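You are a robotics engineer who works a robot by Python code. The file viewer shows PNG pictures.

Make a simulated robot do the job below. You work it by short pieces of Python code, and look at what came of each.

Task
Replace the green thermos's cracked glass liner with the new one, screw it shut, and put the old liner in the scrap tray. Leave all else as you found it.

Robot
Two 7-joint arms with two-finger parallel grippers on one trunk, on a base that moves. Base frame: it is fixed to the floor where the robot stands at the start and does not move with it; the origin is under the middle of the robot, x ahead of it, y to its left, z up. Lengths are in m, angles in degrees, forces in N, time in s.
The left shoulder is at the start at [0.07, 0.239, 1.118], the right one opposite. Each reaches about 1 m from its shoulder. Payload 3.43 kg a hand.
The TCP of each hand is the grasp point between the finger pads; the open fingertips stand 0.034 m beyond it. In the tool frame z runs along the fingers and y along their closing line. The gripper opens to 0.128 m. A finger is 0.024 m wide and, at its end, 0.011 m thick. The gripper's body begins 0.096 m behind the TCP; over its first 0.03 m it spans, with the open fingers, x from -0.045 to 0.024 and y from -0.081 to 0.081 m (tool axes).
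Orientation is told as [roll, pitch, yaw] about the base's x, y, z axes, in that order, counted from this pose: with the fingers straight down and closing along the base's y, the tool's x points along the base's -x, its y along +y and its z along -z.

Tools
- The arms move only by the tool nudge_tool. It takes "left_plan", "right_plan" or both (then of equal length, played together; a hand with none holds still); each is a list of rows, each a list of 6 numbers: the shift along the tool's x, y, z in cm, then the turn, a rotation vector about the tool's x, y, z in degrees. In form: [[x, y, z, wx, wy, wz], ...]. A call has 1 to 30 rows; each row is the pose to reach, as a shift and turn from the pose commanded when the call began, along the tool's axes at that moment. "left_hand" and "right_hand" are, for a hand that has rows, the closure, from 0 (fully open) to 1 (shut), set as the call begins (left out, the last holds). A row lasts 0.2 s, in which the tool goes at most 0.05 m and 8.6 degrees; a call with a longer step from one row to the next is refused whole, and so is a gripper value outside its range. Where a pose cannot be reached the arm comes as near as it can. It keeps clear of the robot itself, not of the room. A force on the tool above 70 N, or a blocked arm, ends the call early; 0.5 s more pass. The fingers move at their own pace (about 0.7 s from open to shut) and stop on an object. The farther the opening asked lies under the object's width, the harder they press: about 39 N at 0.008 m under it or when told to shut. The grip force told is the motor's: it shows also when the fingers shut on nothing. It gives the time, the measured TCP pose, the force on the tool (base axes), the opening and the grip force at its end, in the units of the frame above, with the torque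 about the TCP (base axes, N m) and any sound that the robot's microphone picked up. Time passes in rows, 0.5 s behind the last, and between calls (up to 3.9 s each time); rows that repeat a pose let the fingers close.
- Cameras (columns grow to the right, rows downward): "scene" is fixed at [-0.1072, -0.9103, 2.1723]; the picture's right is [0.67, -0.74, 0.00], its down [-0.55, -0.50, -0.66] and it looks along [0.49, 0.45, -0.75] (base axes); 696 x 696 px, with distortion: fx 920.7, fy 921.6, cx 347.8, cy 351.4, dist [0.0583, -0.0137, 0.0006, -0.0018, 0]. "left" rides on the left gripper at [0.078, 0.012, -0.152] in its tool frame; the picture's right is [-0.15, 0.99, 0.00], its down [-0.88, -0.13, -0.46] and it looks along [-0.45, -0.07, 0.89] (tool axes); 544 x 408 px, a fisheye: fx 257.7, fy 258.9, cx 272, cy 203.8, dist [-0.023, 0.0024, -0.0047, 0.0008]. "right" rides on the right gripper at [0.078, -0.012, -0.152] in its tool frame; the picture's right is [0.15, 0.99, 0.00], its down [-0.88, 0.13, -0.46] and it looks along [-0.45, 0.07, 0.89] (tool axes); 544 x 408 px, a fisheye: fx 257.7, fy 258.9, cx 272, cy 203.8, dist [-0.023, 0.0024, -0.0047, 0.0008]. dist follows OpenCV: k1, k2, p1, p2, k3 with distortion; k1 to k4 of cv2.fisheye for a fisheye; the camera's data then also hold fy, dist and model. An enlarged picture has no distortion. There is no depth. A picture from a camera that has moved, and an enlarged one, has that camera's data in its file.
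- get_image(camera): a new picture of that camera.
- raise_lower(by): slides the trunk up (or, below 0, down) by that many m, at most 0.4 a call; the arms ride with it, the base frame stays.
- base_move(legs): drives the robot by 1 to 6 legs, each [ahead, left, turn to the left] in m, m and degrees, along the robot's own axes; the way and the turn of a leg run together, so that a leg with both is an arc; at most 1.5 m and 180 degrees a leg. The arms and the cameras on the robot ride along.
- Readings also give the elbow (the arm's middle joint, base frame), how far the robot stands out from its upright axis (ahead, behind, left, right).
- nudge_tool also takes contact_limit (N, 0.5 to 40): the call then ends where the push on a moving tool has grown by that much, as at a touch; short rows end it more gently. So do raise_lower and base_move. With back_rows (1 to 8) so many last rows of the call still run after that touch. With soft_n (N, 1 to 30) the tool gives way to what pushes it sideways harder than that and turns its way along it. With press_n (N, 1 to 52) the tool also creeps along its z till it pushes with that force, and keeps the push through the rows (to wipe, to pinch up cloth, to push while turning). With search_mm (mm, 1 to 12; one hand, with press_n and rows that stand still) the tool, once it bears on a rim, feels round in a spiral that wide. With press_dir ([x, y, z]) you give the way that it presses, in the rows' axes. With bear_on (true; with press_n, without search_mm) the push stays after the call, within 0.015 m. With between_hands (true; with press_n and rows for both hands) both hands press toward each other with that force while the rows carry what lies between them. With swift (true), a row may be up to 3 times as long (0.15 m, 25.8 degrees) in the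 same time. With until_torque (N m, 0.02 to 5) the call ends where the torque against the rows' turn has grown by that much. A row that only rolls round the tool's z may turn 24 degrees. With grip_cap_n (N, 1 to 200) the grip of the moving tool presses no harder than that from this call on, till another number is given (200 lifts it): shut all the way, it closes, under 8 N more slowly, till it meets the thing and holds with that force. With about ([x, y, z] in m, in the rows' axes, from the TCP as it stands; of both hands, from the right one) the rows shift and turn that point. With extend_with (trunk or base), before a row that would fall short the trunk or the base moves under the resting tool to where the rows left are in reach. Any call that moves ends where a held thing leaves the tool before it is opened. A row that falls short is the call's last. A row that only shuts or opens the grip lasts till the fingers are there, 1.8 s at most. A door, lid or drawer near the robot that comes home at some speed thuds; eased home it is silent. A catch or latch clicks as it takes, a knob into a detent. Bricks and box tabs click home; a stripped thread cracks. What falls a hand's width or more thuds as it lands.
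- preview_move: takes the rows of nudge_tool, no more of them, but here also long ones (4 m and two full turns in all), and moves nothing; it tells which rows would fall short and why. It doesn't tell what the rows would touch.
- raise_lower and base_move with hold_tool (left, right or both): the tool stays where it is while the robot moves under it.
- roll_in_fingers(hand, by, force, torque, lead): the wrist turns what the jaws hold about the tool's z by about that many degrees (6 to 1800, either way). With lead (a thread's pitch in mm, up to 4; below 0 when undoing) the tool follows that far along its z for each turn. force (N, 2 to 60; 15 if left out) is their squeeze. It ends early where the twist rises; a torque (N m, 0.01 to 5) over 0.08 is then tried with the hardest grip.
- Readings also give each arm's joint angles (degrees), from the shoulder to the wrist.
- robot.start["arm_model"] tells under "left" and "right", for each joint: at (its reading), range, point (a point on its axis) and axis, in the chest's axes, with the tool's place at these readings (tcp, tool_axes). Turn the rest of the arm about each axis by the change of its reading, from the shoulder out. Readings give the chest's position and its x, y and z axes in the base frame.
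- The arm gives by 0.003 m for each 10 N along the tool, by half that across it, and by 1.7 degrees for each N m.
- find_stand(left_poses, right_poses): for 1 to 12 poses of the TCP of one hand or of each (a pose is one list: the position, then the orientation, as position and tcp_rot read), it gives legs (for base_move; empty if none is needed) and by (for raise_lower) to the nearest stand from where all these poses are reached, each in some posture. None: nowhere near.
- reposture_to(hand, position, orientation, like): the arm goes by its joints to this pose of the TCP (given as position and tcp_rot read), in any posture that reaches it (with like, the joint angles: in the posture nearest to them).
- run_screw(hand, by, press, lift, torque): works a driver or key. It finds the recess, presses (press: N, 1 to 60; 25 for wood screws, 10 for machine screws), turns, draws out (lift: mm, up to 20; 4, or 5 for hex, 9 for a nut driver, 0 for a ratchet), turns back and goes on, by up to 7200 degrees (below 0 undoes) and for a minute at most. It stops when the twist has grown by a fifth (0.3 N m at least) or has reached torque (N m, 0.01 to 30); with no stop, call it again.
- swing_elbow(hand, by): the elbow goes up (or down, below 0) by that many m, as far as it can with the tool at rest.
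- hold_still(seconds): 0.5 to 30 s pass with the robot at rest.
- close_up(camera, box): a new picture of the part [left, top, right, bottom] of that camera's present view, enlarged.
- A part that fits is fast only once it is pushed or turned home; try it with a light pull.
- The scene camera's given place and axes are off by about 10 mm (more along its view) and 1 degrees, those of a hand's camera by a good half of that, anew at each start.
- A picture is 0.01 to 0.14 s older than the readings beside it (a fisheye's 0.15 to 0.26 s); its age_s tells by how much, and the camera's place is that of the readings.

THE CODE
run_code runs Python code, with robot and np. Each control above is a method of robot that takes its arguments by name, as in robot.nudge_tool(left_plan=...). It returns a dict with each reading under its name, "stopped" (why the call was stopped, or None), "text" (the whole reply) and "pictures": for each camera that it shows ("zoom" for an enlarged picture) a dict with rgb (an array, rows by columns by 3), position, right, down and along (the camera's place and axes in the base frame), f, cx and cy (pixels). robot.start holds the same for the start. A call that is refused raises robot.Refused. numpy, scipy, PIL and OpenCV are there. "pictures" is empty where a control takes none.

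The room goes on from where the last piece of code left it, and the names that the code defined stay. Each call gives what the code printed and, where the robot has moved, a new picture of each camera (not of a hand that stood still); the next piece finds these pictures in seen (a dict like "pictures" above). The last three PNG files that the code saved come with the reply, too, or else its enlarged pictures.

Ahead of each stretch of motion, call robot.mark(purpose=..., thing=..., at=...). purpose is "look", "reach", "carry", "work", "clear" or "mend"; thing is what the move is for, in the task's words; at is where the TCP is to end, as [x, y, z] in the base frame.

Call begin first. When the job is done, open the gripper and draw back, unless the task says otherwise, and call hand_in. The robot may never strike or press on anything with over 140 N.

Request:
begin()

```text
The code runs in /workdir/runs/start0.
time: 0.0
left_position: [0.5574, 0.0103, 1.1028]
left_tcp_rot: [0.1, 0.1, 0.0]
left_contact_force: [0.0, -0.8, -0.5]
left_wrist_torque: [-0.01, 0.01, 0.03]
left_grip_width: 0.1278
left_gripper_force: 0.0
left_joint angles: [102.6, 14.7, -72.2, 92.5, -76.2, 109.9, -97.8]
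left_elbow: [0.4777, 0.3163, 1.2212]
right_position: [0.4052, -0.4481, 1.0745]
right_tcp_rot: [0.1, 0.0, 0.0]
right_contact_force: [-0.1, -0.3, 0.3]
right_wrist_torque: [0.0, 0.01, 0.0]
right_grip_width: 0.1278
right_gripper_force: 0.2
right_joint angles: [-2.7, 116.2, 17.0, 122.1, -60.8, 86.9, -144.1]
right_elbow: [0.1103, -0.6205, 1.3154]
trunk travel left (down, up): [-0.598, 0.342]
robot x, y, heading: [-0.0025, 0.0011, -0.3]
stands out: [0.603, 0.299, 0.39, 0.709]
chest position: [0.004, -0.0032, 1.1181]
chest axes: [[1.0, 0.0, -0.0034], [0.0, 1.0, 0.0016], [0.0034, -0.0016, 1.0]]
at 0 s; pictures: scene, right, left
```

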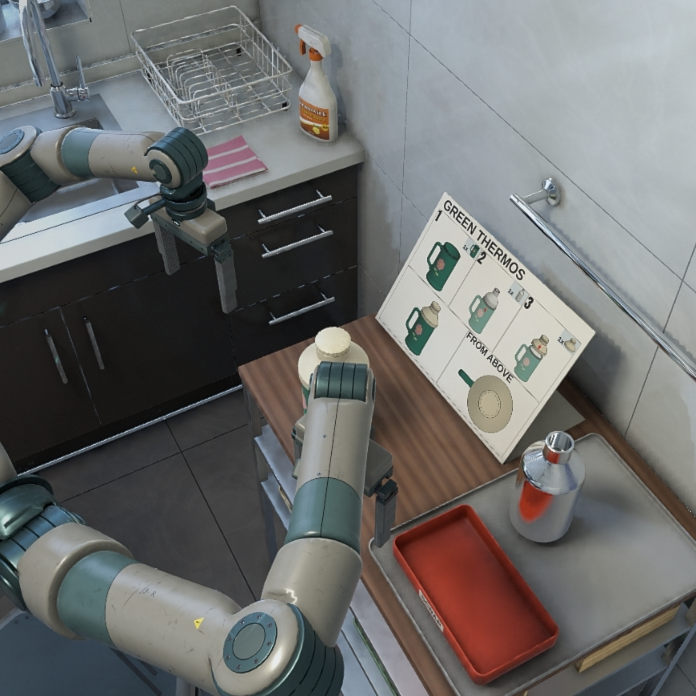

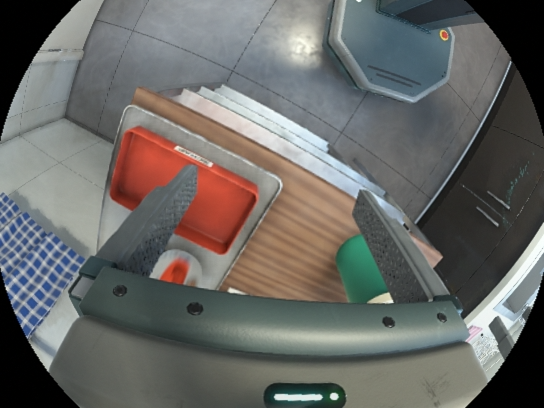

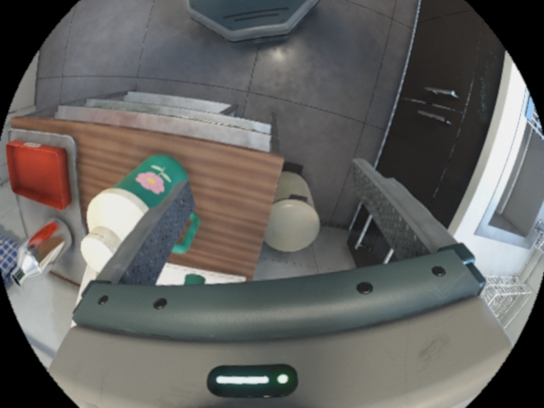

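```python
from PIL import Image
import cv2
print(robot.start.keys())
for k,v in robot.start['pictures'].items():
    print(k,{a:b for a,b in v.items() if a!='rgb'})
print(robot.start['arm_model'])
def sv(p,name):
    Image.fromarray(np.asarray(p['rgb']).astype(np.uint8)).save(name)
z=robot.close_up(camera='scene',box=[365,185,615,475]); sv(z['pictures']['zoom'],'a.png')
print(z['text'])
z=robot.close_up(camera='scene',box=[270,310,410,450]); sv(z['pictures']['zoom'],'b.png')
z=robot.close_up(camera='scene',box=[480,415,620,555]); sv(z['pictures']['zoom'],'c.png')
```

```text
dict_keys(['stopped', 'text', 'time', 'left_position', 'left_tcp_rot', 'left_contact_force', 'left_wrist_torque', 'left_grip_width', 'left_gripper_force', 'left_joint angles', 'left_elbow', 'right_position', 'right_tcp_rot', 'right_contact_force', 'right_wrist_torque', 'right_grip_width', 'right_gripper_force', 'right_joint angles', 'right_elbow', 'trunk travel left (down, up)', 'robot x, y, heading', 'stands out', 'chest position', 'chest axes', 'pictures', 'arm_model'])
scene {'position': array([-0.1072, -0.9103,  2.1723]), 'right': array([ 0.6729, -0.7398,  0.    ]), 'down': array([-0.5529, -0.5029, -0.6644]), 'along': array([ 0.4915,  0.4471, -0.7473]), 'f': 920.7, 'cx': 347.8, 'cy': 351.4, 'fy': 921.6, 'dist': array([ 0.0583, -0.0137,  0.0006, -0.0018,  0.    ]), 'model': 'radial', 'age_s': 0.07}
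right {'position': array([ 0.3274, -0.4582,  1.2262]), 'right': array([-0.1468,  0.9892,  0.0023]), 'down': array([0.8812, 0.1296, 0.4546]), 'along': array([ 0.4494,  0.0687, -0.8907]), 'f': 257.7, 'cx': 272.0, 'cy': 203.8, 'fy': 258.9, 'dist': array([-0.023 ,  0.0024, -0.0047,  0.0008]), 'model': 'fisheye', 'age_s': 0.235}
left {'position': array([0.4796, 0.02  , 1.2574]), 'right': array([1.463e-01, 9.893e-01, 2.000e-04]), 'down': array([ 0.8808, -0.1304,  0.4553]), 'along': array([ 0.4504, -0.0665, -0.8903]), 'f': 257.7, 'cx': 272.0, 'cy': 203.8, 'fy': 258.9, 'dist': array([-0.023 ,  0.0024, -0.0047,  0.0008]), 'model': 'fisheye', 'age_s': 0.192}
{'left': {'at': [102.62, 14.7, -72.2, 92.5, -76.19, 109.92, -97.84], 'range': [[-66.0, 170.0], [-23.0, 147.0], [-147.0, 147.0], [2.0, 144.0], [-164.0, 164.0], [-115.0, 115.0], [-172.0, 172.0]], 'point': [[0.0662, 0.1651, 0.0003], [0.0662, 0.2413, 0.0002], [0.1875, 0.2739, 0.0277], [0.4758, 0.3201, 0.1035], [0.5204, 0.2268, 0.148], [0.5493, 0.0138, 0.2266], [0.5496, 0.0137, 0.1716]], 'axis': [[0.0, -1.0, 0.0016], [-0.2218, 0.0016, 0.9751], [-0.9432, -0.254, -0.2142], [0.2869, -0.2973, -0.9107], [-0.1265, 0.9306, -0.3436], [0.9906, 0.1366, 0.0053], [-0.0056, 0.0023, 1.0]], 'slides': [False, False, False, False, False, False, False], 'tcp': [0.5507, 0.0133, -0.0094], 'tool_axes': [[-1.0, -0.0002, -0.0056], [-0.0002, 1.0, -0.0023], [0.0056, -0.0023, -1.0]]}, 'right': {'at': [-2.75, 116.22, 16.98, 122.1, -60.78, 86.95, -144.12], 'range': [[-66.0, 170.0], [-23.0, 147.0], [-147.0, 147.0], [2.0, 144.0], [-164.0, 164.0], [-115.0, 115.0], [-172.0, 172.0]], 'point': [[0.0662, -0.1615, 0.0008], [0.0662, -0.2376, 0.001], [0.0688, -0.3528, 0.0579], [0.1062, -0.6174, 0.1978], [0.2107, -0.5768, 0.2085], [0.3958, -0.4427, 0.1971], [0.3961, -0.4428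, 0.1421]], 'axis': [[0.0, -1.0, 0.0016], [-0.999, 0.0001, 0.0446], [0.0197, -0.8964, 0.4428], [-0.2535, 0.424, 0.8695], [0.8088, 0.5859, -0.0499], [-0.5868, 0.8097, -0.0044], [0.0052, -0.0016, -1.0]], 'slides': [False, False, False, False, False, False, False], 'tcp': [0.397, -0.4431, -0.0389], 'tool_axes': [[-1.0, -0.0009, -0.0052], [-0.0009, 1.0, -0.0016], [0.0052, -0.0016, -1.0]]}}
2.41 times; it has an f, cx and cy of its own
at 0 s; pictures: a.png, b.png, c.png
```

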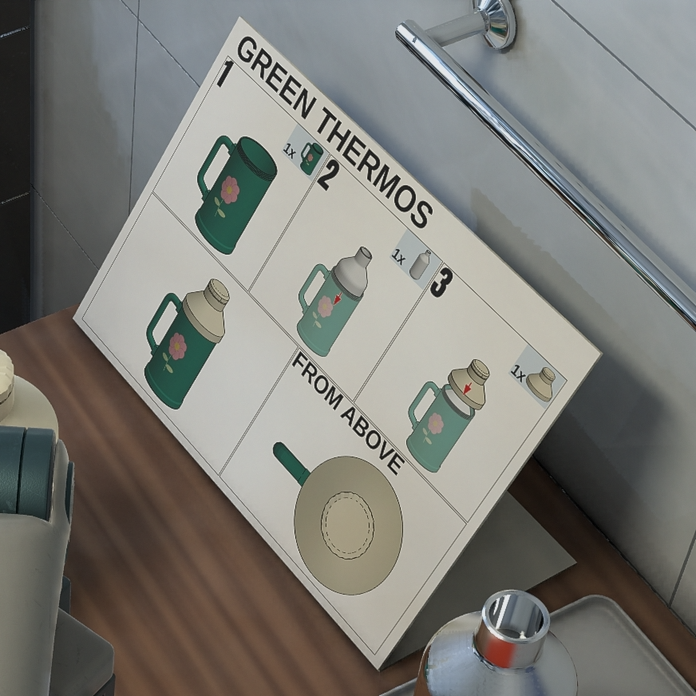

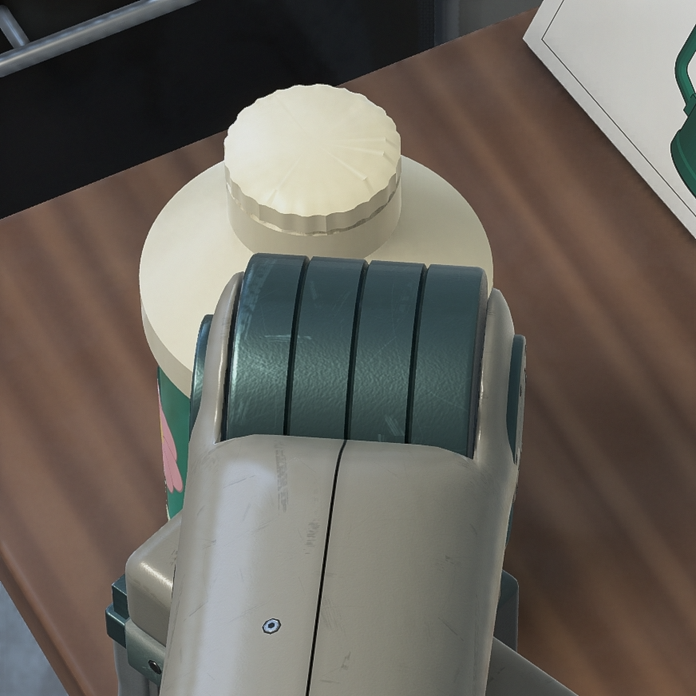

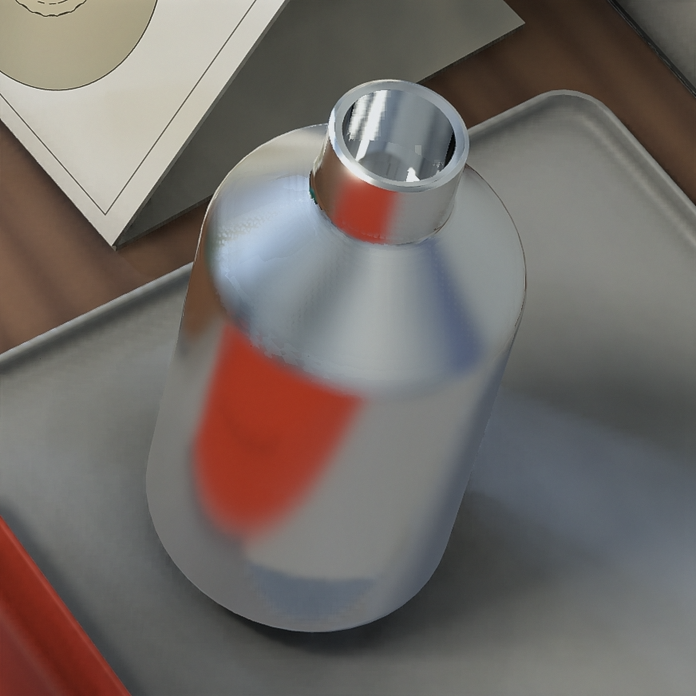

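```python
Z={}
def cu(cam,box,name):
    z=robot.close_up(camera=cam,box=box); p=z['pictures']['zoom']; sv(p,name+'.png'); Z[name]=p
    print(name,np.asarray(p['rgb']).shape,{a:(np.round(b,4) if not isinstance(b,str) else b) for a,b in p.items() if a!='rgb'})
    return p
cu('scene',[455,275,585,395],'a')
cu('left',[60,130,230,300],'b')
cu('right',[90,100,300,310],'c')
```

```text
a (696, 696, 3) {'position': array([-0.1072, -0.9103,  2.1723]), 'right': array([ 0.6729, -0.7398,  0.    ]), 'down': array([-0.5529, -0.5029, -0.6644]), 'along': array([ 0.4915,  0.4471, -0.7473]), 'f': np.float64(4951.7), 'cx': np.float64(-576.6), 'cy': np.float64(436.0), 'age_s': np.float64(0.07)}
b (544, 544, 3) {'position': array([0.4796, 0.02  , 1.2574]), 'right': array([1.463e-01, 9.893e-01, 2.000e-04]), 'down': array([ 0.8808, -0.1304,  0.4553]), 'along': array([ 0.4504, -0.0665, -0.8903]), 'f': np.float64(525.2), 'cx': np.float64(630.2), 'cy': np.float64(235.1), 'age_s': np.float64(0.192)}
c (544, 544, 3) {'position': array([ 0.3274, -0.4582,  1.2262]), 'right': array([-0.1468,  0.9892,  0.0023]), 'down': array([0.8812, 0.1296, 0.4546]), 'along': array([ 0.4494,  0.0687, -0.8907]), 'f': np.float64(502.0), 'cx': np.float64(480.1), 'cy': np.float64(268.2), 'age_s': np.float64(0.235)}
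at 0 s; pictures: a.png, b.png, c.png
```

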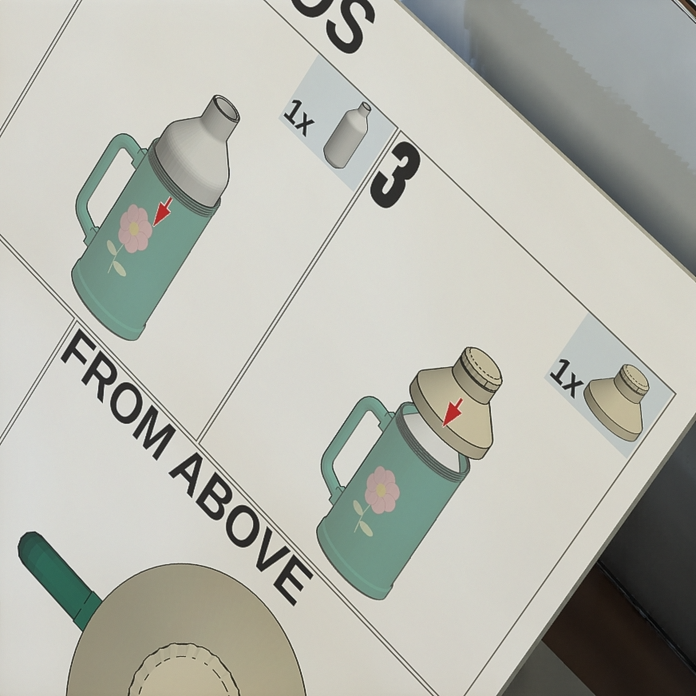

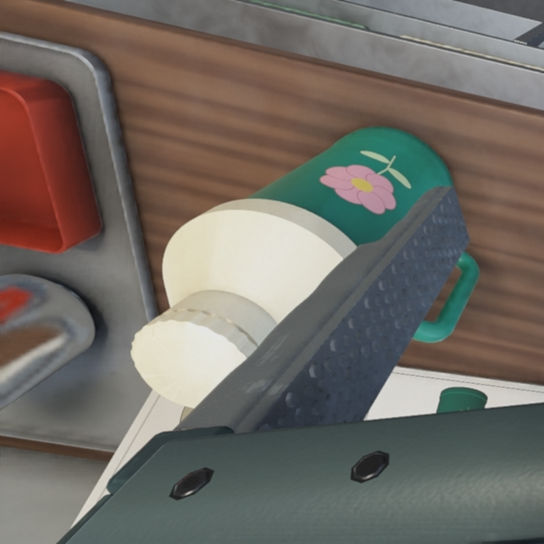

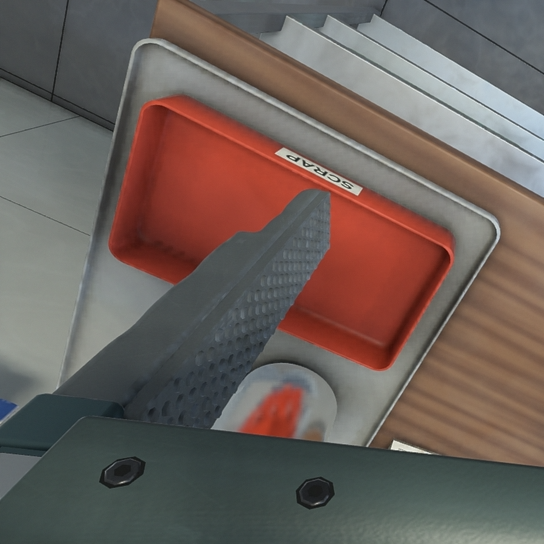

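```python
from scipy.optimize import least_squares
from scipy.spatial.transform import Rotation as Rot
np.set_printoptions(precision=4,suppress=True,linewidth=160)
def KK(p): return np.array([[p['f'],0,p['cx']],[0,p.get('fy',p['f']),p['cy']],[0,0,1.]])
def RR(p): return np.array([p['right'],p['down'],p['along']],float)
def ray(p,uv):
    uv=np.array(uv,float).reshape(-1,1,2)
    m=p.get('model')
    if m=='fisheye': n=cv2.fisheye.undistortPoints(uv,KK(p),np.array(p['dist'],float))
    elif m=='radial': n=cv2.undistortPoints(uv,KK(p),np.array(p['dist'],float))
    else: n=cv2.undistortPoints(uv,KK(p),None)
    n=n.reshape(-1,2); d=np.c_[n,np.ones(len(n))]@RR(p)
    d/=np.linalg.norm(d,axis=1)[:,None]
    return d if len(d)>1 else d[0]
def proj(p,X):
    X=np.array(X,float).reshape(-1,3); c=(X-p['position'])@RR(p).T
    m=p.get('model')
    if m=='fisheye':
        r=np.hypot(c[:,0],c[:,1]); th=np.arctan2(r,c[:,2]); k=p['dist']
        td=th*(1+k[0]*th**2+k[1]*th**4+k[2]*th**6+k[3]*th**8)
        u=np.c_[c[:,0]/r*td*p['f']+p['cx'],c[:,1]/r*td*p['fy']+p['cy']]
    else:
        u=cv2.projectPoints(c,np.zeros(3),np.zeros(3),KK(p),np.array(p['dist'],float) if m=='radial' else None)[0].reshape(-1,2)
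    return u if len(u)>1 else u[0]
def tri(*obs):
    A=np.zeros((3,3));b=np.zeros(3)
    for p,uv in obs:
        d=ray(p,uv);M=np.eye(3)-np.outer(d,d);A+=M;b+=M@p['position']
    X=np.linalg.solve(A,b)
    e=[np.linalg.norm(np.cross(X-p['position'],ray(p,uv))) for p,uv in obs]
    return X,np.array(e)
def onz(p,uv,z):
    d=ray(p,uv); d=d.reshape(-1,3); X=p['position']+d*((z-p['position'][2])/d[:,2])[:,None]
    return X if len(X)>1 else X[0]
S0=robot.start['pictures']
def big(p,name,box=None,s=2,grid=None):
    im=Image.fromarray(np.asarray(p['rgb']).astype(np.uint8))
    if box: im=im.crop(box)
    im=im.resize((im.width*s,im.height*s),Image.BICUBIC); im.save(name)
Zb=Z['b'];Zc=Z['c']
Ztray=cu('scene',[360,485,570,695],'a')
big(S0['left'],'b.png');big(S0['right'],'c.png')
```

```text
a (696, 696, 3) {'position': array([-0.1072, -0.9103,  2.1723]), 'right': array([ 0.6729, -0.7398,  0.    ]), 'down': array([-0.5529, -0.5029, -0.6644]), 'along': array([ 0.4915,  0.4471, -0.7473]), 'f': np.float64(3062.2), 'cx': np.float64(-40.8), 'cy': np.float64(-439.3), 'age_s': np.float64(0.07)}
at 0 s; pictures: a.png, b.png, c.png
```

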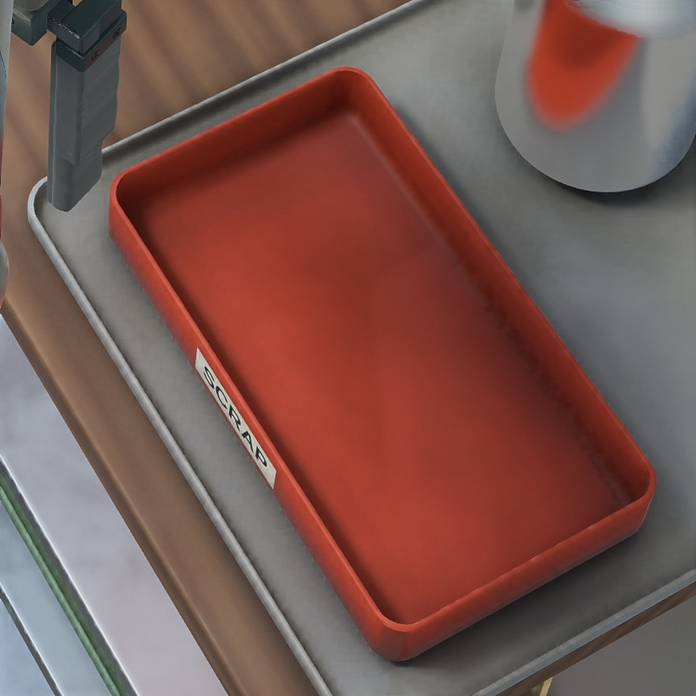

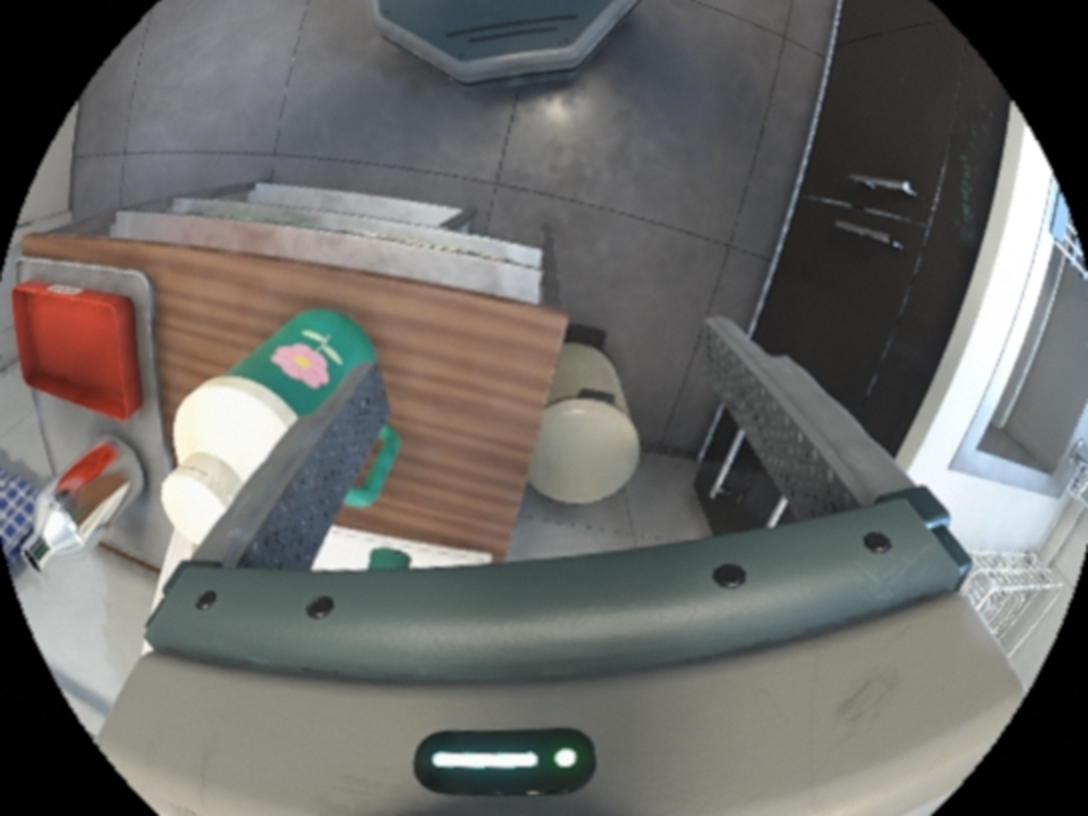

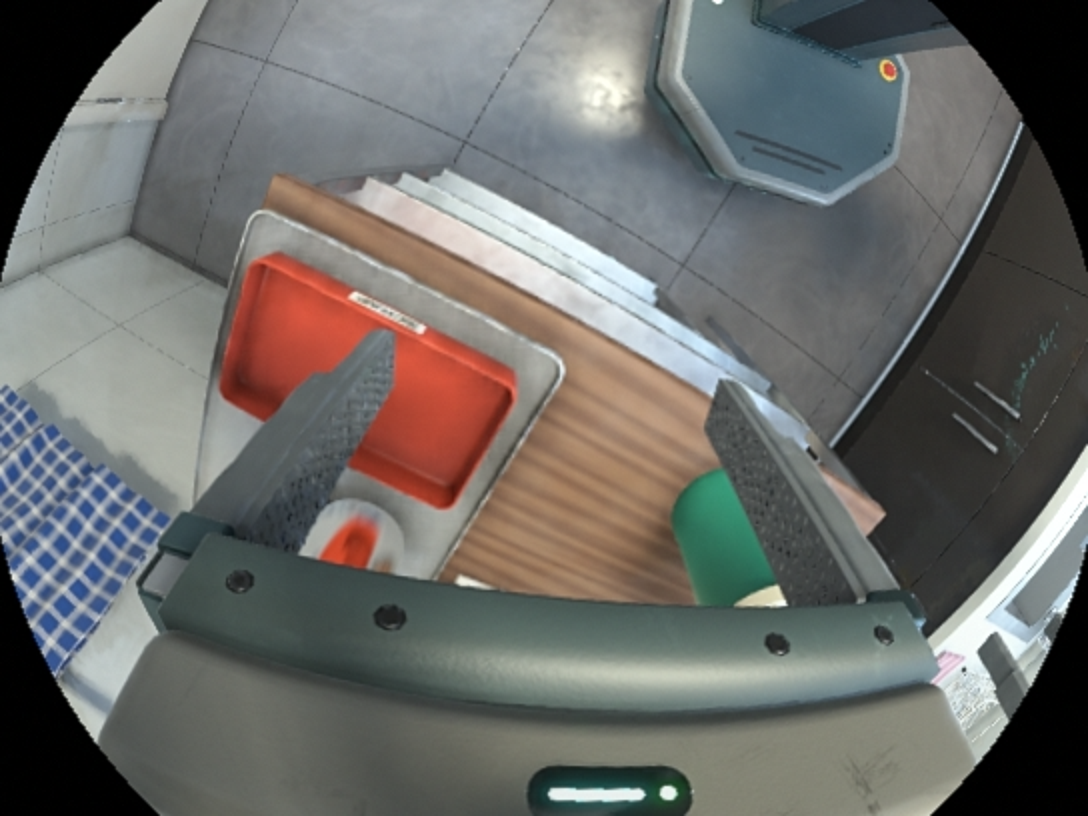

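```python
L0,R0,C0=S0['left'],S0['right'],S0['scene']
h=lambda u,v:((u+.5)/2-.5,(v+.5)/2-.5)
Zth=cu('scene',[270,310,410,450],'th'); Zli=cu('scene',[480,415,620,555],'li')
pts={
'table FL':[(C0,(238,368)),(L0,h(567,315)),(R0,h(885,514))],
'table FR':[(L0,h(24,238)),(R0,h(275,178))],
'tray FL':[(Ztray,(113,180)),(L0,h(130,300)),(Zc,(454,250))],
'tray BL':[(Ztray,(351,68)),(L0,h(127,417)),(Zc,(385,369))],
'tray BR':[(Ztray,(654,490)),(L0,h(26,382)),(Zc,(111,253))],
'tray FR':[(Ztray,(395,631)),(L0,h(14,291)),(Zc,(147,103))],
'cap top':[(Zth,(312,150)),(Zb,(188,362))],
'liner top':[(Zli,(399,136)),(L0,h(36,556))],
'label':[(Ztray,(236,418)),(Zc,(319,171)),(L0,h(64,290))],
'card L':[(C0,(375,317)),(L0,h(492,555))],
'card R':[(C0,(503,464)),(Zc,(393,440))],
}
for k,v in pts.items():
    X,e=tri(*v); print(k,X,e)
    if len(v)==3:
        for i,j in((0,1),(0,2),(1,2)): print('    ',tri(v[i],v[j]))
```

```text
th (696, 696, 3) {'position': array([-0.1072, -0.9103,  2.1723]), 'right': array([ 0.6729, -0.7398,  0.    ]), 'down': array([-0.5529, -0.5029, -0.6644]), 'along': array([ 0.4915,  0.4471, -0.7473]), 'f': np.float64(4581.0), 'cx': np.float64(386.5), 'cy': np.float64(205.9), 'age_s': np.float64(0.07)}
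li (696, 696, 3) {'position': array([-0.1072, -0.9103,  2.1723]), 'right': array([ 0.6729, -0.7398,  0.    ]), 'down': array([-0.5529, -0.5029, -0.6644]), 'along': array([ 0.4915,  0.4471, -0.7473]), 'f': np.float64(4596.7), 'cx': np.float64(-658.2), 'cy': np.float64(-315.8), 'age_s': np.float64(0.07)}
table FL [0.6143 0.0221 0.816 ] [0.0084 0.0017 0.0074]
     (array([0.6074, 0.0214, 0.8274]), array([0.0033, 0.0033]))
     (array([0.6306, 0.0468, 0.7894]), array([0.0064, 0.0064]))
     (array([0.6179, 0.0195, 0.8125]), array([0.0028, 0.0028]))
table FR [ 0.348  -0.6885  0.8053] [0.0048 0.0048]
tray FL [ 0.5075 -0.4468  0.8377] [0.0103 0.0127 0.0063]
     (array([ 0.5067, -0.4423,  0.8386]), array([0.0109, 0.0109]))
     (array([ 0.5022, -0.4531,  0.8629]), array([0.0042, 0.0042]))
     (array([ 0.5041, -0.45  ,  0.8309]), array([0.0082, 0.0082]))
tray BL [ 0.6283 -0.4995  0.8593] [0.0076 0.007  0.0014]
     (array([ 0.6285, -0.4985,  0.8598]), array([0.0073, 0.0073]))
     (array([ 0.6346, -0.4996,  0.8563]), array([0.004, 0.004]))
     (array([ 0.6248, -0.4997,  0.8576]), array([0.0033, 0.0033]))
tray BR [ 0.545  -0.7324  0.8541] [0.0089 0.009  0.0019]
     (array([ 0.5445, -0.7335,  0.8547]), array([0.0089, 0.0089]))
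     (array([ 0.5524, -0.7344,  0.8498]), array([0.0039, 0.0039]))
     (array([ 0.5387, -0.7244,  0.8581]), array([0.0039, 0.0039]))
tray FR [ 0.4181 -0.6847  0.8509] [0.006  0.0078 0.0017]
     (array([ 0.4173, -0.6847,  0.8506]), array([0.0069, 0.0069]))
     (array([ 0.422, -0.686,  0.851]), array([0.0021, 0.0021]))
     (array([ 0.4153, -0.6823,  0.8515]), array([0.0047, 0.0047]))
cap top [ 0.6188 -0.2139  1.0635] [0.0041 0.0041]
liner top [ 0.7047 -0.5953  1.038 ] [0.0116 0.0116]
label [ 0.4552 -0.5666  0.8383] [0.0057 0.0012 0.0069]
     (array([ 0.4592, -0.5676,  0.837 ]), array([0.0022, 0.0022]))
     (array([ 0.4546, -0.5668,  0.838 ]), array([0.0063, 0.0063]))
     (array([ 0.4524, -0.5649,  0.8385]), array([0.004, 0.004]))
card L [ 0.8671 -0.095   0.8414] [0.0047 0.0047]
card R [ 0.7663 -0.4875  0.8171] [0.006 0.006]
at 0 s; pictures: th.png, li.png
```

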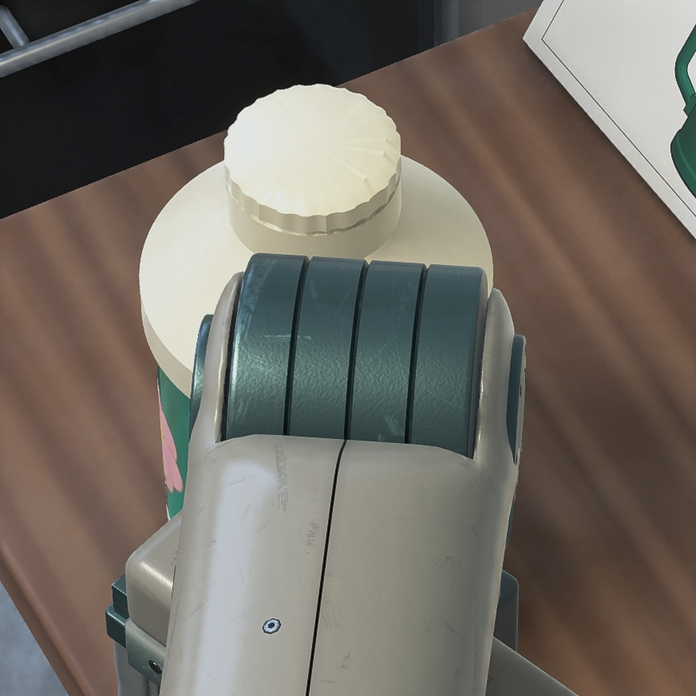

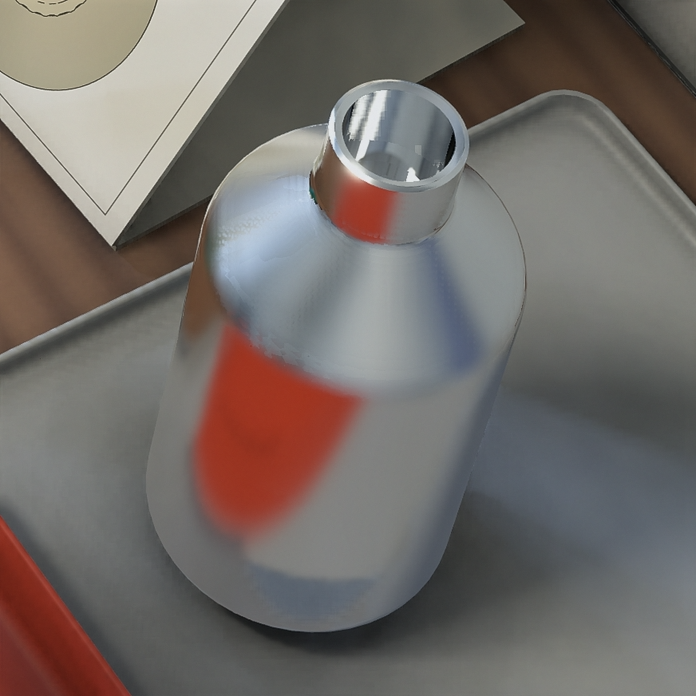

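```python
ZfL=cu('scene',[135,205,255,325],'a')
ZfR=cu('scene',[290,440,410,560],'b')
Zcard=cu('scene',[440,330,560,470],'c')
def Rtool(rpy): return Rot.from_euler('xyz',rpy,degrees=True).as_matrix()@np.diag([-1,1,-1.])
def rpy(R): return Rot.from_matrix(R@np.diag([-1,1,-1.])).as_euler('xyz',degrees=True)
def pose(r,h): return np.array(r[h+'_position'],float),Rtool(r[h+'_tcp_rot'])
for hnd,z in(('left',ZfL),('right',ZfR)):
    P,R=pose(robot.start,hnd)
    for sy in(1,-1):
        q=np.array([[x,sy*y,0.034] for x in(-.012,.012) for y in(.064,.075)])
        print(hnd,sy,proj(z,P+q@R.T).round(0).tolist())
```

```text
a (696, 696, 3) {'position': array([-0.1072, -0.9103,  2.1723]), 'right': array([ 0.6729, -0.7398,  0.    ]), 'down': array([-0.5529, -0.5029, -0.6644]), 'along': array([ 0.4915,  0.4471, -0.7473]), 'f': np.float64(5355.2), 'cx': np.float64(1233.4), 'cy': np.float64(848.8), 'age_s': np.float64(0.07)}
b (696, 696, 3) {'position': array([-0.1072, -0.9103,  2.1723]), 'right': array([ 0.6729, -0.7398,  0.    ]), 'down': array([-0.5529, -0.5029, -0.6644]), 'along': array([ 0.4915,  0.4471, -0.7473]), 'f': np.float64(5344.5), 'cx': np.float64(334.9), 'cy': np.float64(-511.4), 'age_s': np.float64(0.07)}
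c (696, 696, 3) {'position': array([-0.1072, -0.9103,  2.1723]), 'right': array([ 0.6729, -0.7398,  0.    ]), 'down': array([-0.5529, -0.5029, -0.6644]), 'along': array([ 0.4915,  0.4471, -0.7473]), 'f': np.float64(4588.8), 'cx': np.float64(-409.5), 'cy': np.float64(106.3), 'age_s': np.float64(0.07)}
left 1 [[317.0, 392.0], [293.0, 375.0], [256.0, 434.0], [232.0, 416.0]]
left -1 [[613.0, 600.0], [639.0, 618.0], [551.0, 644.0], [578.0, 663.0]]
right 1 [[189.0, 276.0], [158.0, 251.0], [123.0, 337.0], [91.0, 311.0]]
right -1 [[578.0, 580.0], [613.0, 608.0], [512.0, 646.0], [547.0, 674.0]]
at 0 s; pictures: a.png, b.png, c.png
```

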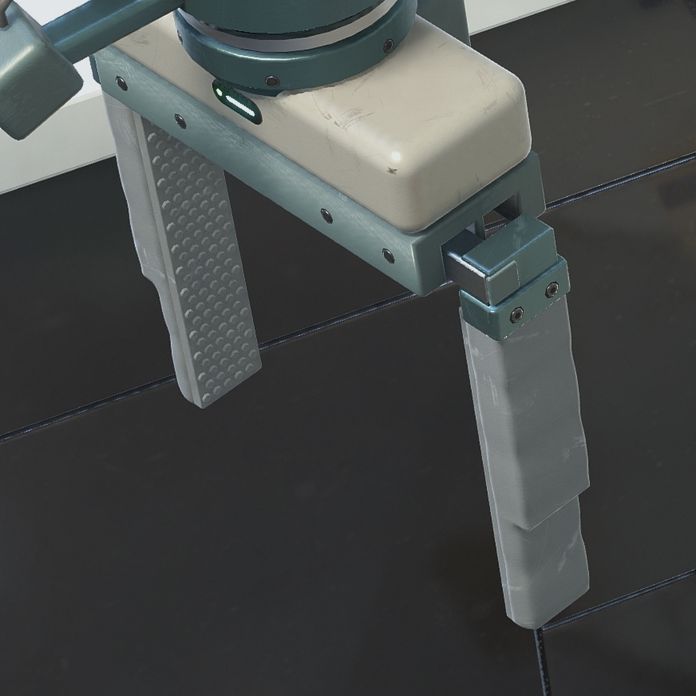

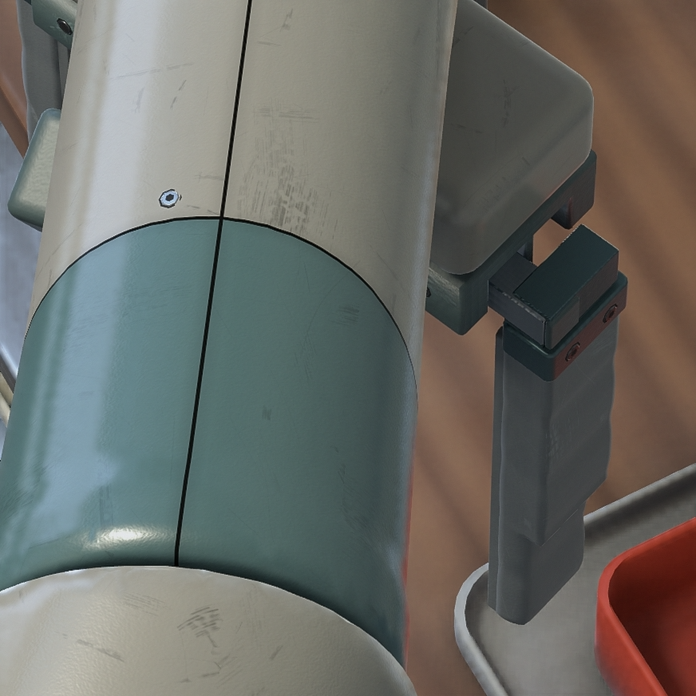

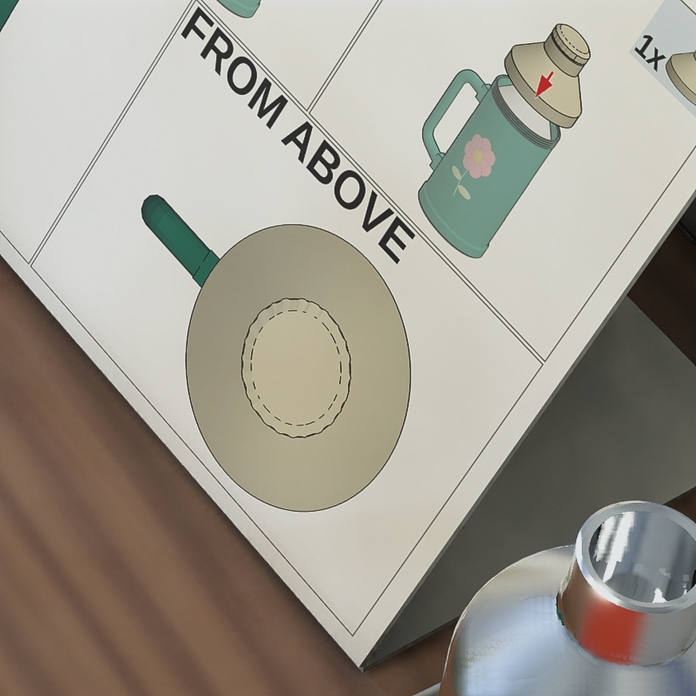

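```python
ZLf=cu('left',[150,100,400,260],'a')
ZRf=cu('right',[150,100,400,260],'b')
for hnd,z in(('left',ZLf),('right',ZRf)):
    P,R=pose(robot.start,hnd)
    print('cam in tool',R.T@(z['position']-P), (RR(z)@R))
    for sy in(1,-1):
        q=np.array([[x,sy*y,0.034] for x in(-.012,.012) for y in(.064,.075)])
        print(hnd,sy,proj(z,P+q@R.T).round(0).tolist())
ZLl=cu('left',[0,120,120,300],'c')
```

```text
a (544, 544, 3) {'position': array([0.4796, 0.02  , 1.2574]), 'right': array([0.1463, 0.9893, 0.0002]), 'down': array([ 0.8808, -0.1304,  0.4553]), 'along': array([ 0.4504, -0.0665, -0.8903]), 'f': np.float64(478.8), 'cx': np.float64(264.0), 'cy': np.float64(326.6), 'age_s': np.float64(0.192)}
b (544, 544, 3) {'position': array([ 0.3274, -0.4582,  1.2262]), 'right': array([-0.1468,  0.9892,  0.0023]), 'down': array([0.8812, 0.1296, 0.4546]), 'along': array([ 0.4494,  0.0687, -0.8907]), 'f': np.float64(478.8), 'cx': np.float64(264.0), 'cy': np.float64(326.6), 'age_s': np.float64(0.235)}
cam in tool [ 0.0781  0.01   -0.1544] [[-0.1463  0.9893  0.0013]
 [-0.88   -0.1296 -0.4571]
 [-0.452  -0.0681  0.8894]]
left 1 [[420.0, 294.0], [447.0, 291.0], [421.0, 240.0], [448.0, 236.0]]
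left -1 [[130.0, 333.0], [106.0, 336.0], [114.0, 283.0], [89.0, 287.0]]
cam in tool [ 0.0778 -0.0098 -0.1517] [[ 0.1468  0.9892 -0.0006]
 [-0.8812  0.1304 -0.4544]
 [-0.4494  0.0671  0.8908]]
right 1 [[400.0, 337.0], [424.0, 340.0], [415.0, 286.0], [441.0, 290.0]]
right -1 [[106.0, 297.0], [79.0, 294.0], [106.0, 243.0], [78.0, 239.0]]
c (544, 544, 3) {'position': array([0.4796, 0.02  , 1.2574]), 'right': array([0.1463, 0.9893, 0.0002]), 'down': array([ 0.8808, -0.1304,  0.4553]), 'along': array([ 0.4504, -0.0665, -0.8903]), 'f': np.float64(126.8), 'cx': np.float64(271.8), 'cy': np.float64(271.8), 'age_s': np.float64(0.192)}
at 0 s; pictures: a.png, b.png, c.png
```

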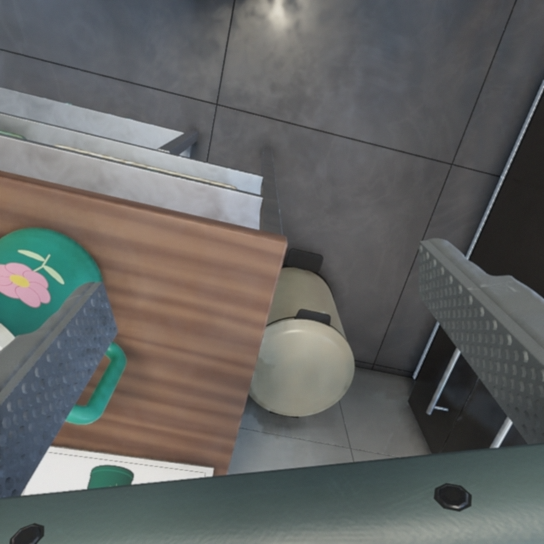

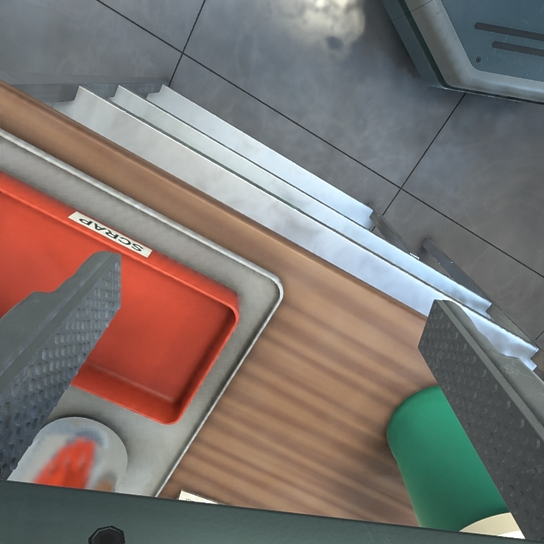

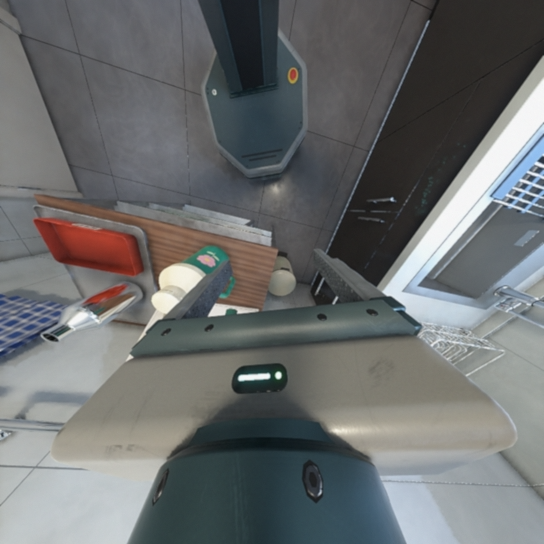

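```python
CAL={'scene':np.zeros(6),'left':np.zeros(6),'right':np.zeros(6)}
def cor(p,cam,c=None):
    c=CAL[cam] if c is None else c
    q=dict(p); R=RR(p)
    q['position']=p['position']+R.T@c[:3]
    R2=Rot.from_rotvec(np.radians(c[3:])).as_matrix()@R
    q['right'],q['down'],q['along']=R2
    return q
KN=[] # known points: cam,pic,uv,X,sigma(m)
PL,RL=pose(robot.start,'left');PR,RRt=pose(robot.start,'right')
def tp(P,R,*q): return P+R@np.array(q)
for uv,q in(((420,296),(-.012,.064)),((421,242),(.012,.064)),((118,332),(-.012,-.064)),((102,283),(.012,-.064))):
    KN.append(('left',ZLf,uv,tp(PL,RL,*q,.034),.001))
for uv,q in(((418,347),(-.012,.064)),((435,300),(.012,.064)),((121,305),(-.012,-.064)),((121,254),(.012,-.064))):
    KN.append(('right',ZRf,uv,tp(PR,RRt,*q,.034),.001))
for uv,q in(((261,369),(-.012,.064)),((202,408),(.012,.064)),((507,615),(.012,-.064))):
    KN.append(('scene',ZfL,uv,tp(PL,RL,*q,.034),.0015))
for uv,q in(((489,603),(.012,-.064)),((586,564),(-.012,-.075))):
    KN.append(('scene',ZfR,uv,tp(PR,RRt,*q,.034),.0015))
PT={
'table FL':([('scene',C0,(238,368)),('left',ZLf,(287,239)),('right',R0,h(885,514))],.003),
'table FR':([('left',L0,h(24,238)),('right',R0,h(275,178))],.005),
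'tray FL':([('scene',Ztray,(116,181)),('left',Zb,(62,91)),('right',Zc,(452,252))],.004),
'tray BL':([('scene',Ztray,(351,68)),('left',Zb,(60,251)),('right',Zc,(385,369))],.003),
'tray BR':([('scene',Ztray,(654,490)),('left',L0,h(26,382)),('right',Zc,(111,253))],.004),
'tray FR':([('scene',Ztray,(395,629)),('left',L0,h(14,291)),('right',Zc,(147,105))],.004),
'cap top':([('scene',Zth,(312,150)),('left',Zb,(188,362))],.003),
'liner top':([('scene',Zli,(399,136)),('left',L0,h(36,556))],.003),
'label':([('scene',Ztray,(236,418)),('right',Zc,(319,171)),('left',L0,h(64,290))],.002),
'card L':([('scene',Zth,(523,40)),('left',ZLf,(214,468))],.0015),
'card R':([('scene',Zli,(115,246)),('right',Zc,(393,440))],.0015),
}
def BA(PT,KN,verbose=True):
    cams=['scene','left','right'];names=list(PT)
    X0=[tri(*[(cor(p,c),uv) for c,p,uv in PT[n][0]])[0] for n in names]
    def lr(p,uv): return RR(p)@ray(p,uv)
    ob=[(i,c,p,lr(p,uv),PT[n][1]) for i,n in enumerate(names) for c,p,uv in PT[n][0]]
    kn=[(X,c,p,lr(p,uv),s) for c,p,uv,X,s in KN]
    def e1(X,c,p,d,s,cal):
        q=cor(p,c,cal[c]); w=RR(q).T@d; w/=np.linalg.norm(w)
        return np.cross(X-q['position'],w)/s
    def f(x):
        cal={c:x[6*i:6*i+6] for i,c in enumerate(cams)}; X=x[18:].reshape(-1,3)
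        r=[cal['scene']/np.array([.007,.007,.015,.7,.7,.7]),cal['left']/np.array([.004,.004,.006,.4,.4,.4]),cal['right']/np.array([.004,.004,.006,.4,.4,.4])]
        r+=[e1(X[i],c,p,d,s,cal) for i,c,p,d,s in ob]+[e1(Xk,c,p,d,s,cal) for Xk,c,p,d,s in kn]
        return np.concatenate(r)
    s=least_squares(f,np.r_[np.concatenate([CAL[c] for c in cams]),np.ravel(X0)],loss='soft_l1',x_scale='jac')
    for i,c in enumerate(cams): CAL[c]=s.x[6*i:6*i+6]; print(c,CAL[c])
    if verbose:
        for n in names: print(n,*tri(*[(cor(p,c),uv) for c,p,uv in PT[n][0]]))
        print([round(1000*np.linalg.norm(e1(X,c,p,d,1,CAL)),1) for X,c,p,d,s_ in kn])
BA(PT,KN)
```

```text
scene [ 0.0007  0.0021  0.0029  0.364  -0.4333 -0.9766]
left [ 0.0029 -0.0008  0.0073  0.0071  0.0154  0.8519]
right [-0.0069 -0.0045  0.0023 -0.0153  0.0071  0.3657]
table FL [0.6211 0.0229 0.7976] [0.0008 0.0012 0.0017]
table FR [ 0.3527 -0.7042  0.7929] [0.0002 0.0002]
tray FL [ 0.5154 -0.4568  0.8197] [0.0056 0.0065 0.0048]
tray BL [ 0.6362 -0.5099  0.8453] [0.0006 0.0017 0.0019]
tray BR [ 0.5502 -0.7455  0.841 ] [0.0011 0.0007 0.0011]
tray FR [ 0.4214 -0.696   0.8402] [0.002  0.0008 0.0019]
cap top [ 0.6295 -0.2225  1.0472] [0.0017 0.0017]
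liner top [ 0.7143 -0.6076  1.0243] [0.0029 0.0029]
label [ 0.4586 -0.5772  0.8249] [0.0001 0.0002 0.0002]
card L [ 0.8928 -0.0979  0.8056] [0.0005 0.0005]
card R [ 0.7712 -0.4976  0.8007] [0.0003 0.0003]
[np.float64(0.5), np.float64(0.4), np.float64(0.3), np.float64(0.9), np.float64(0.6), np.float64(0.9), np.float64(0.8), np.float64(0.7), np.float64(1.0), np.float64(0.4), np.float64(1.2), np.float64(0.2), np.float64(0.7)]
at 0 s; pictures: none, as the robot has not moved
```

```python
PT['tray FL']=([('scene',Ztray,(116,181)),('right',Zc,(452,252))],.004)
BA(PT,KN)
def circ(c,r,z,n=72):
    a=np.linspace(0,2*np.pi,n); return np.c_[c[0]+r*np.cos(a),c[1]+r*np.sin(a),np.full(n,z)]
def over(p,cam,curves,name,s=1,col=(255,0,255)):
    im=np.asarray(p['rgb']).astype(np.uint8)
    im=np.ascontiguousarray(cv2.resize(im,None,fx=s,fy=s,interpolation=cv2.INTER_CUBIC))
    for cv in curves:
        u=(proj(cor(p,cam),cv).reshape(-1,2)+.5)*s-.5
        cv2.polylines(im,[np.round(np.clip(u,-1e5,1e5)*16).astype(np.int32)],False,col,1,cv2.LINE_AA,4)
    Image.fromarray(im).save(name)
def fitcirc(obs,x0,fix=None):
    def f(x):
        r=[]
        for cam,p,uv in obs:
            X=onz(cor(p,cam),uv,x[2]).reshape(-1,3); r+=list(np.hypot(X[:,0]-x[0],X[:,1]-x[1])-x[3])
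        if fix:
            for i,v in fix.items(): r.append(100*(x[i]-v))
        return np.array(r)
    s=least_squares(f,x0); return s.x,np.abs(s.fun).max()
T=tri(*[(cor(p,c),uv) for c,p,uv in PT['cap top'][0]])[0]
print(fitcirc([('scene',Zth,[(224,152),(401,150),(312,84),(312,216),(250,104),(376,104),(250,197),(376,196)])],[*T,.03],{2:T[2]}))
print('liner top',fitcirc([('scene',Zli,[(329,133),(469,138),(396,80),(402,192)])],[.71,-.6,1.02,.02],{2:1.024}))
print('liner bot',fitcirc([('scene',Zli,[(147,490),(170,560),(240,617),(310,631),(380,616),(430,577)])],[.71,-.6,.8,.05],{2:.805}))
print('handle',onz(cor(ZLf,'left'),(118,355),.87),onz(cor(ZLf,'left'),(92,414),.96))
over(Zth,'scene',[circ(T,.029,T[2]),circ(T,.029,T[2]-.025),circ(T,.06,T[2]-.06),circ(T,.06,T[2]-.08),circ(T,.056,.8)],'a.png')
over(Zb,'left',[circ(T,.029,T[2]),circ(T,.029,T[2]-.025),circ(T,.06,T[2]-.06),circ(T,.06,T[2]-.08),circ(T,.056,.8)],'b.png',2)
over(ZRf,'right',[circ(T,.06,T[2]-.06),circ(T,.06,T[2]-.08),circ(T,.056,.8),circ((.714,-.608),.051,.805)],'c.png',2)
```

```text
scene [ 0.0011  0.0023  0.0033  0.3572 -0.419  -0.9882]
left [ 0.0029 -0.0007  0.0073 -0.01    0.0086  0.8081]
right [-0.0068 -0.0045  0.0023  0.0063  0.0418  0.3521]
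table FL [0.6212 0.023  0.7974] [0.0008 0.0013 0.002 ]
table FR [ 0.3524 -0.7044  0.7924] [0.0002 0.0002]
tray FL [ 0.5076 -0.4618  0.8434] [0.0022 0.0022]
tray BL [ 0.636  -0.5098  0.8453] [0.0005 0.0013 0.0016]
tray BR [ 0.5499 -0.7454  0.8411] [0.001  0.0004 0.0011]
tray FR [ 0.4212 -0.6959  0.8402] [0.0019 0.0009 0.0022]
cap top [ 0.6294 -0.2225  1.0472] [0.0018 0.0018]
liner top [ 0.714  -0.6075  1.0241] [0.0031 0.0031]
label [ 0.4584 -0.5771  0.8249] [0.     0.0002 0.0002]
card L [ 0.8925 -0.098   0.8058] [0.0004 0.0004]
card R [ 0.7703 -0.4978  0.8019] [0.0003 0.0003]
[np.float64(0.4), np.float64(0.4), np.float64(0.3), np.float64(0.8), np.float64(0.5), np.float64(0.9), np.float64(0.8), np.float64(0.7), np.float64(1.0), np.float64(0.4), np.float64(1.2), np.float64(0.2), np.float64(0.8)]
(array([ 0.6319, -0.2217,  1.0472,  0.0292]), np.float64(0.0001989450280105616))
liner top (array([ 0.7181, -0.6066,  1.024 ,  0.0211]), np.float64(8.191893701390424e-05))
liner bot (array([ 0.7227, -0.6049,  0.805 ,  0.0504]), np.float64(0.0006382941997448086))
handle [ 0.6866 -0.1435  0.87  ] [ 0.686  -0.1377  0.96  ]
at 0 s; pictures: a.png, b.png, c.png
```

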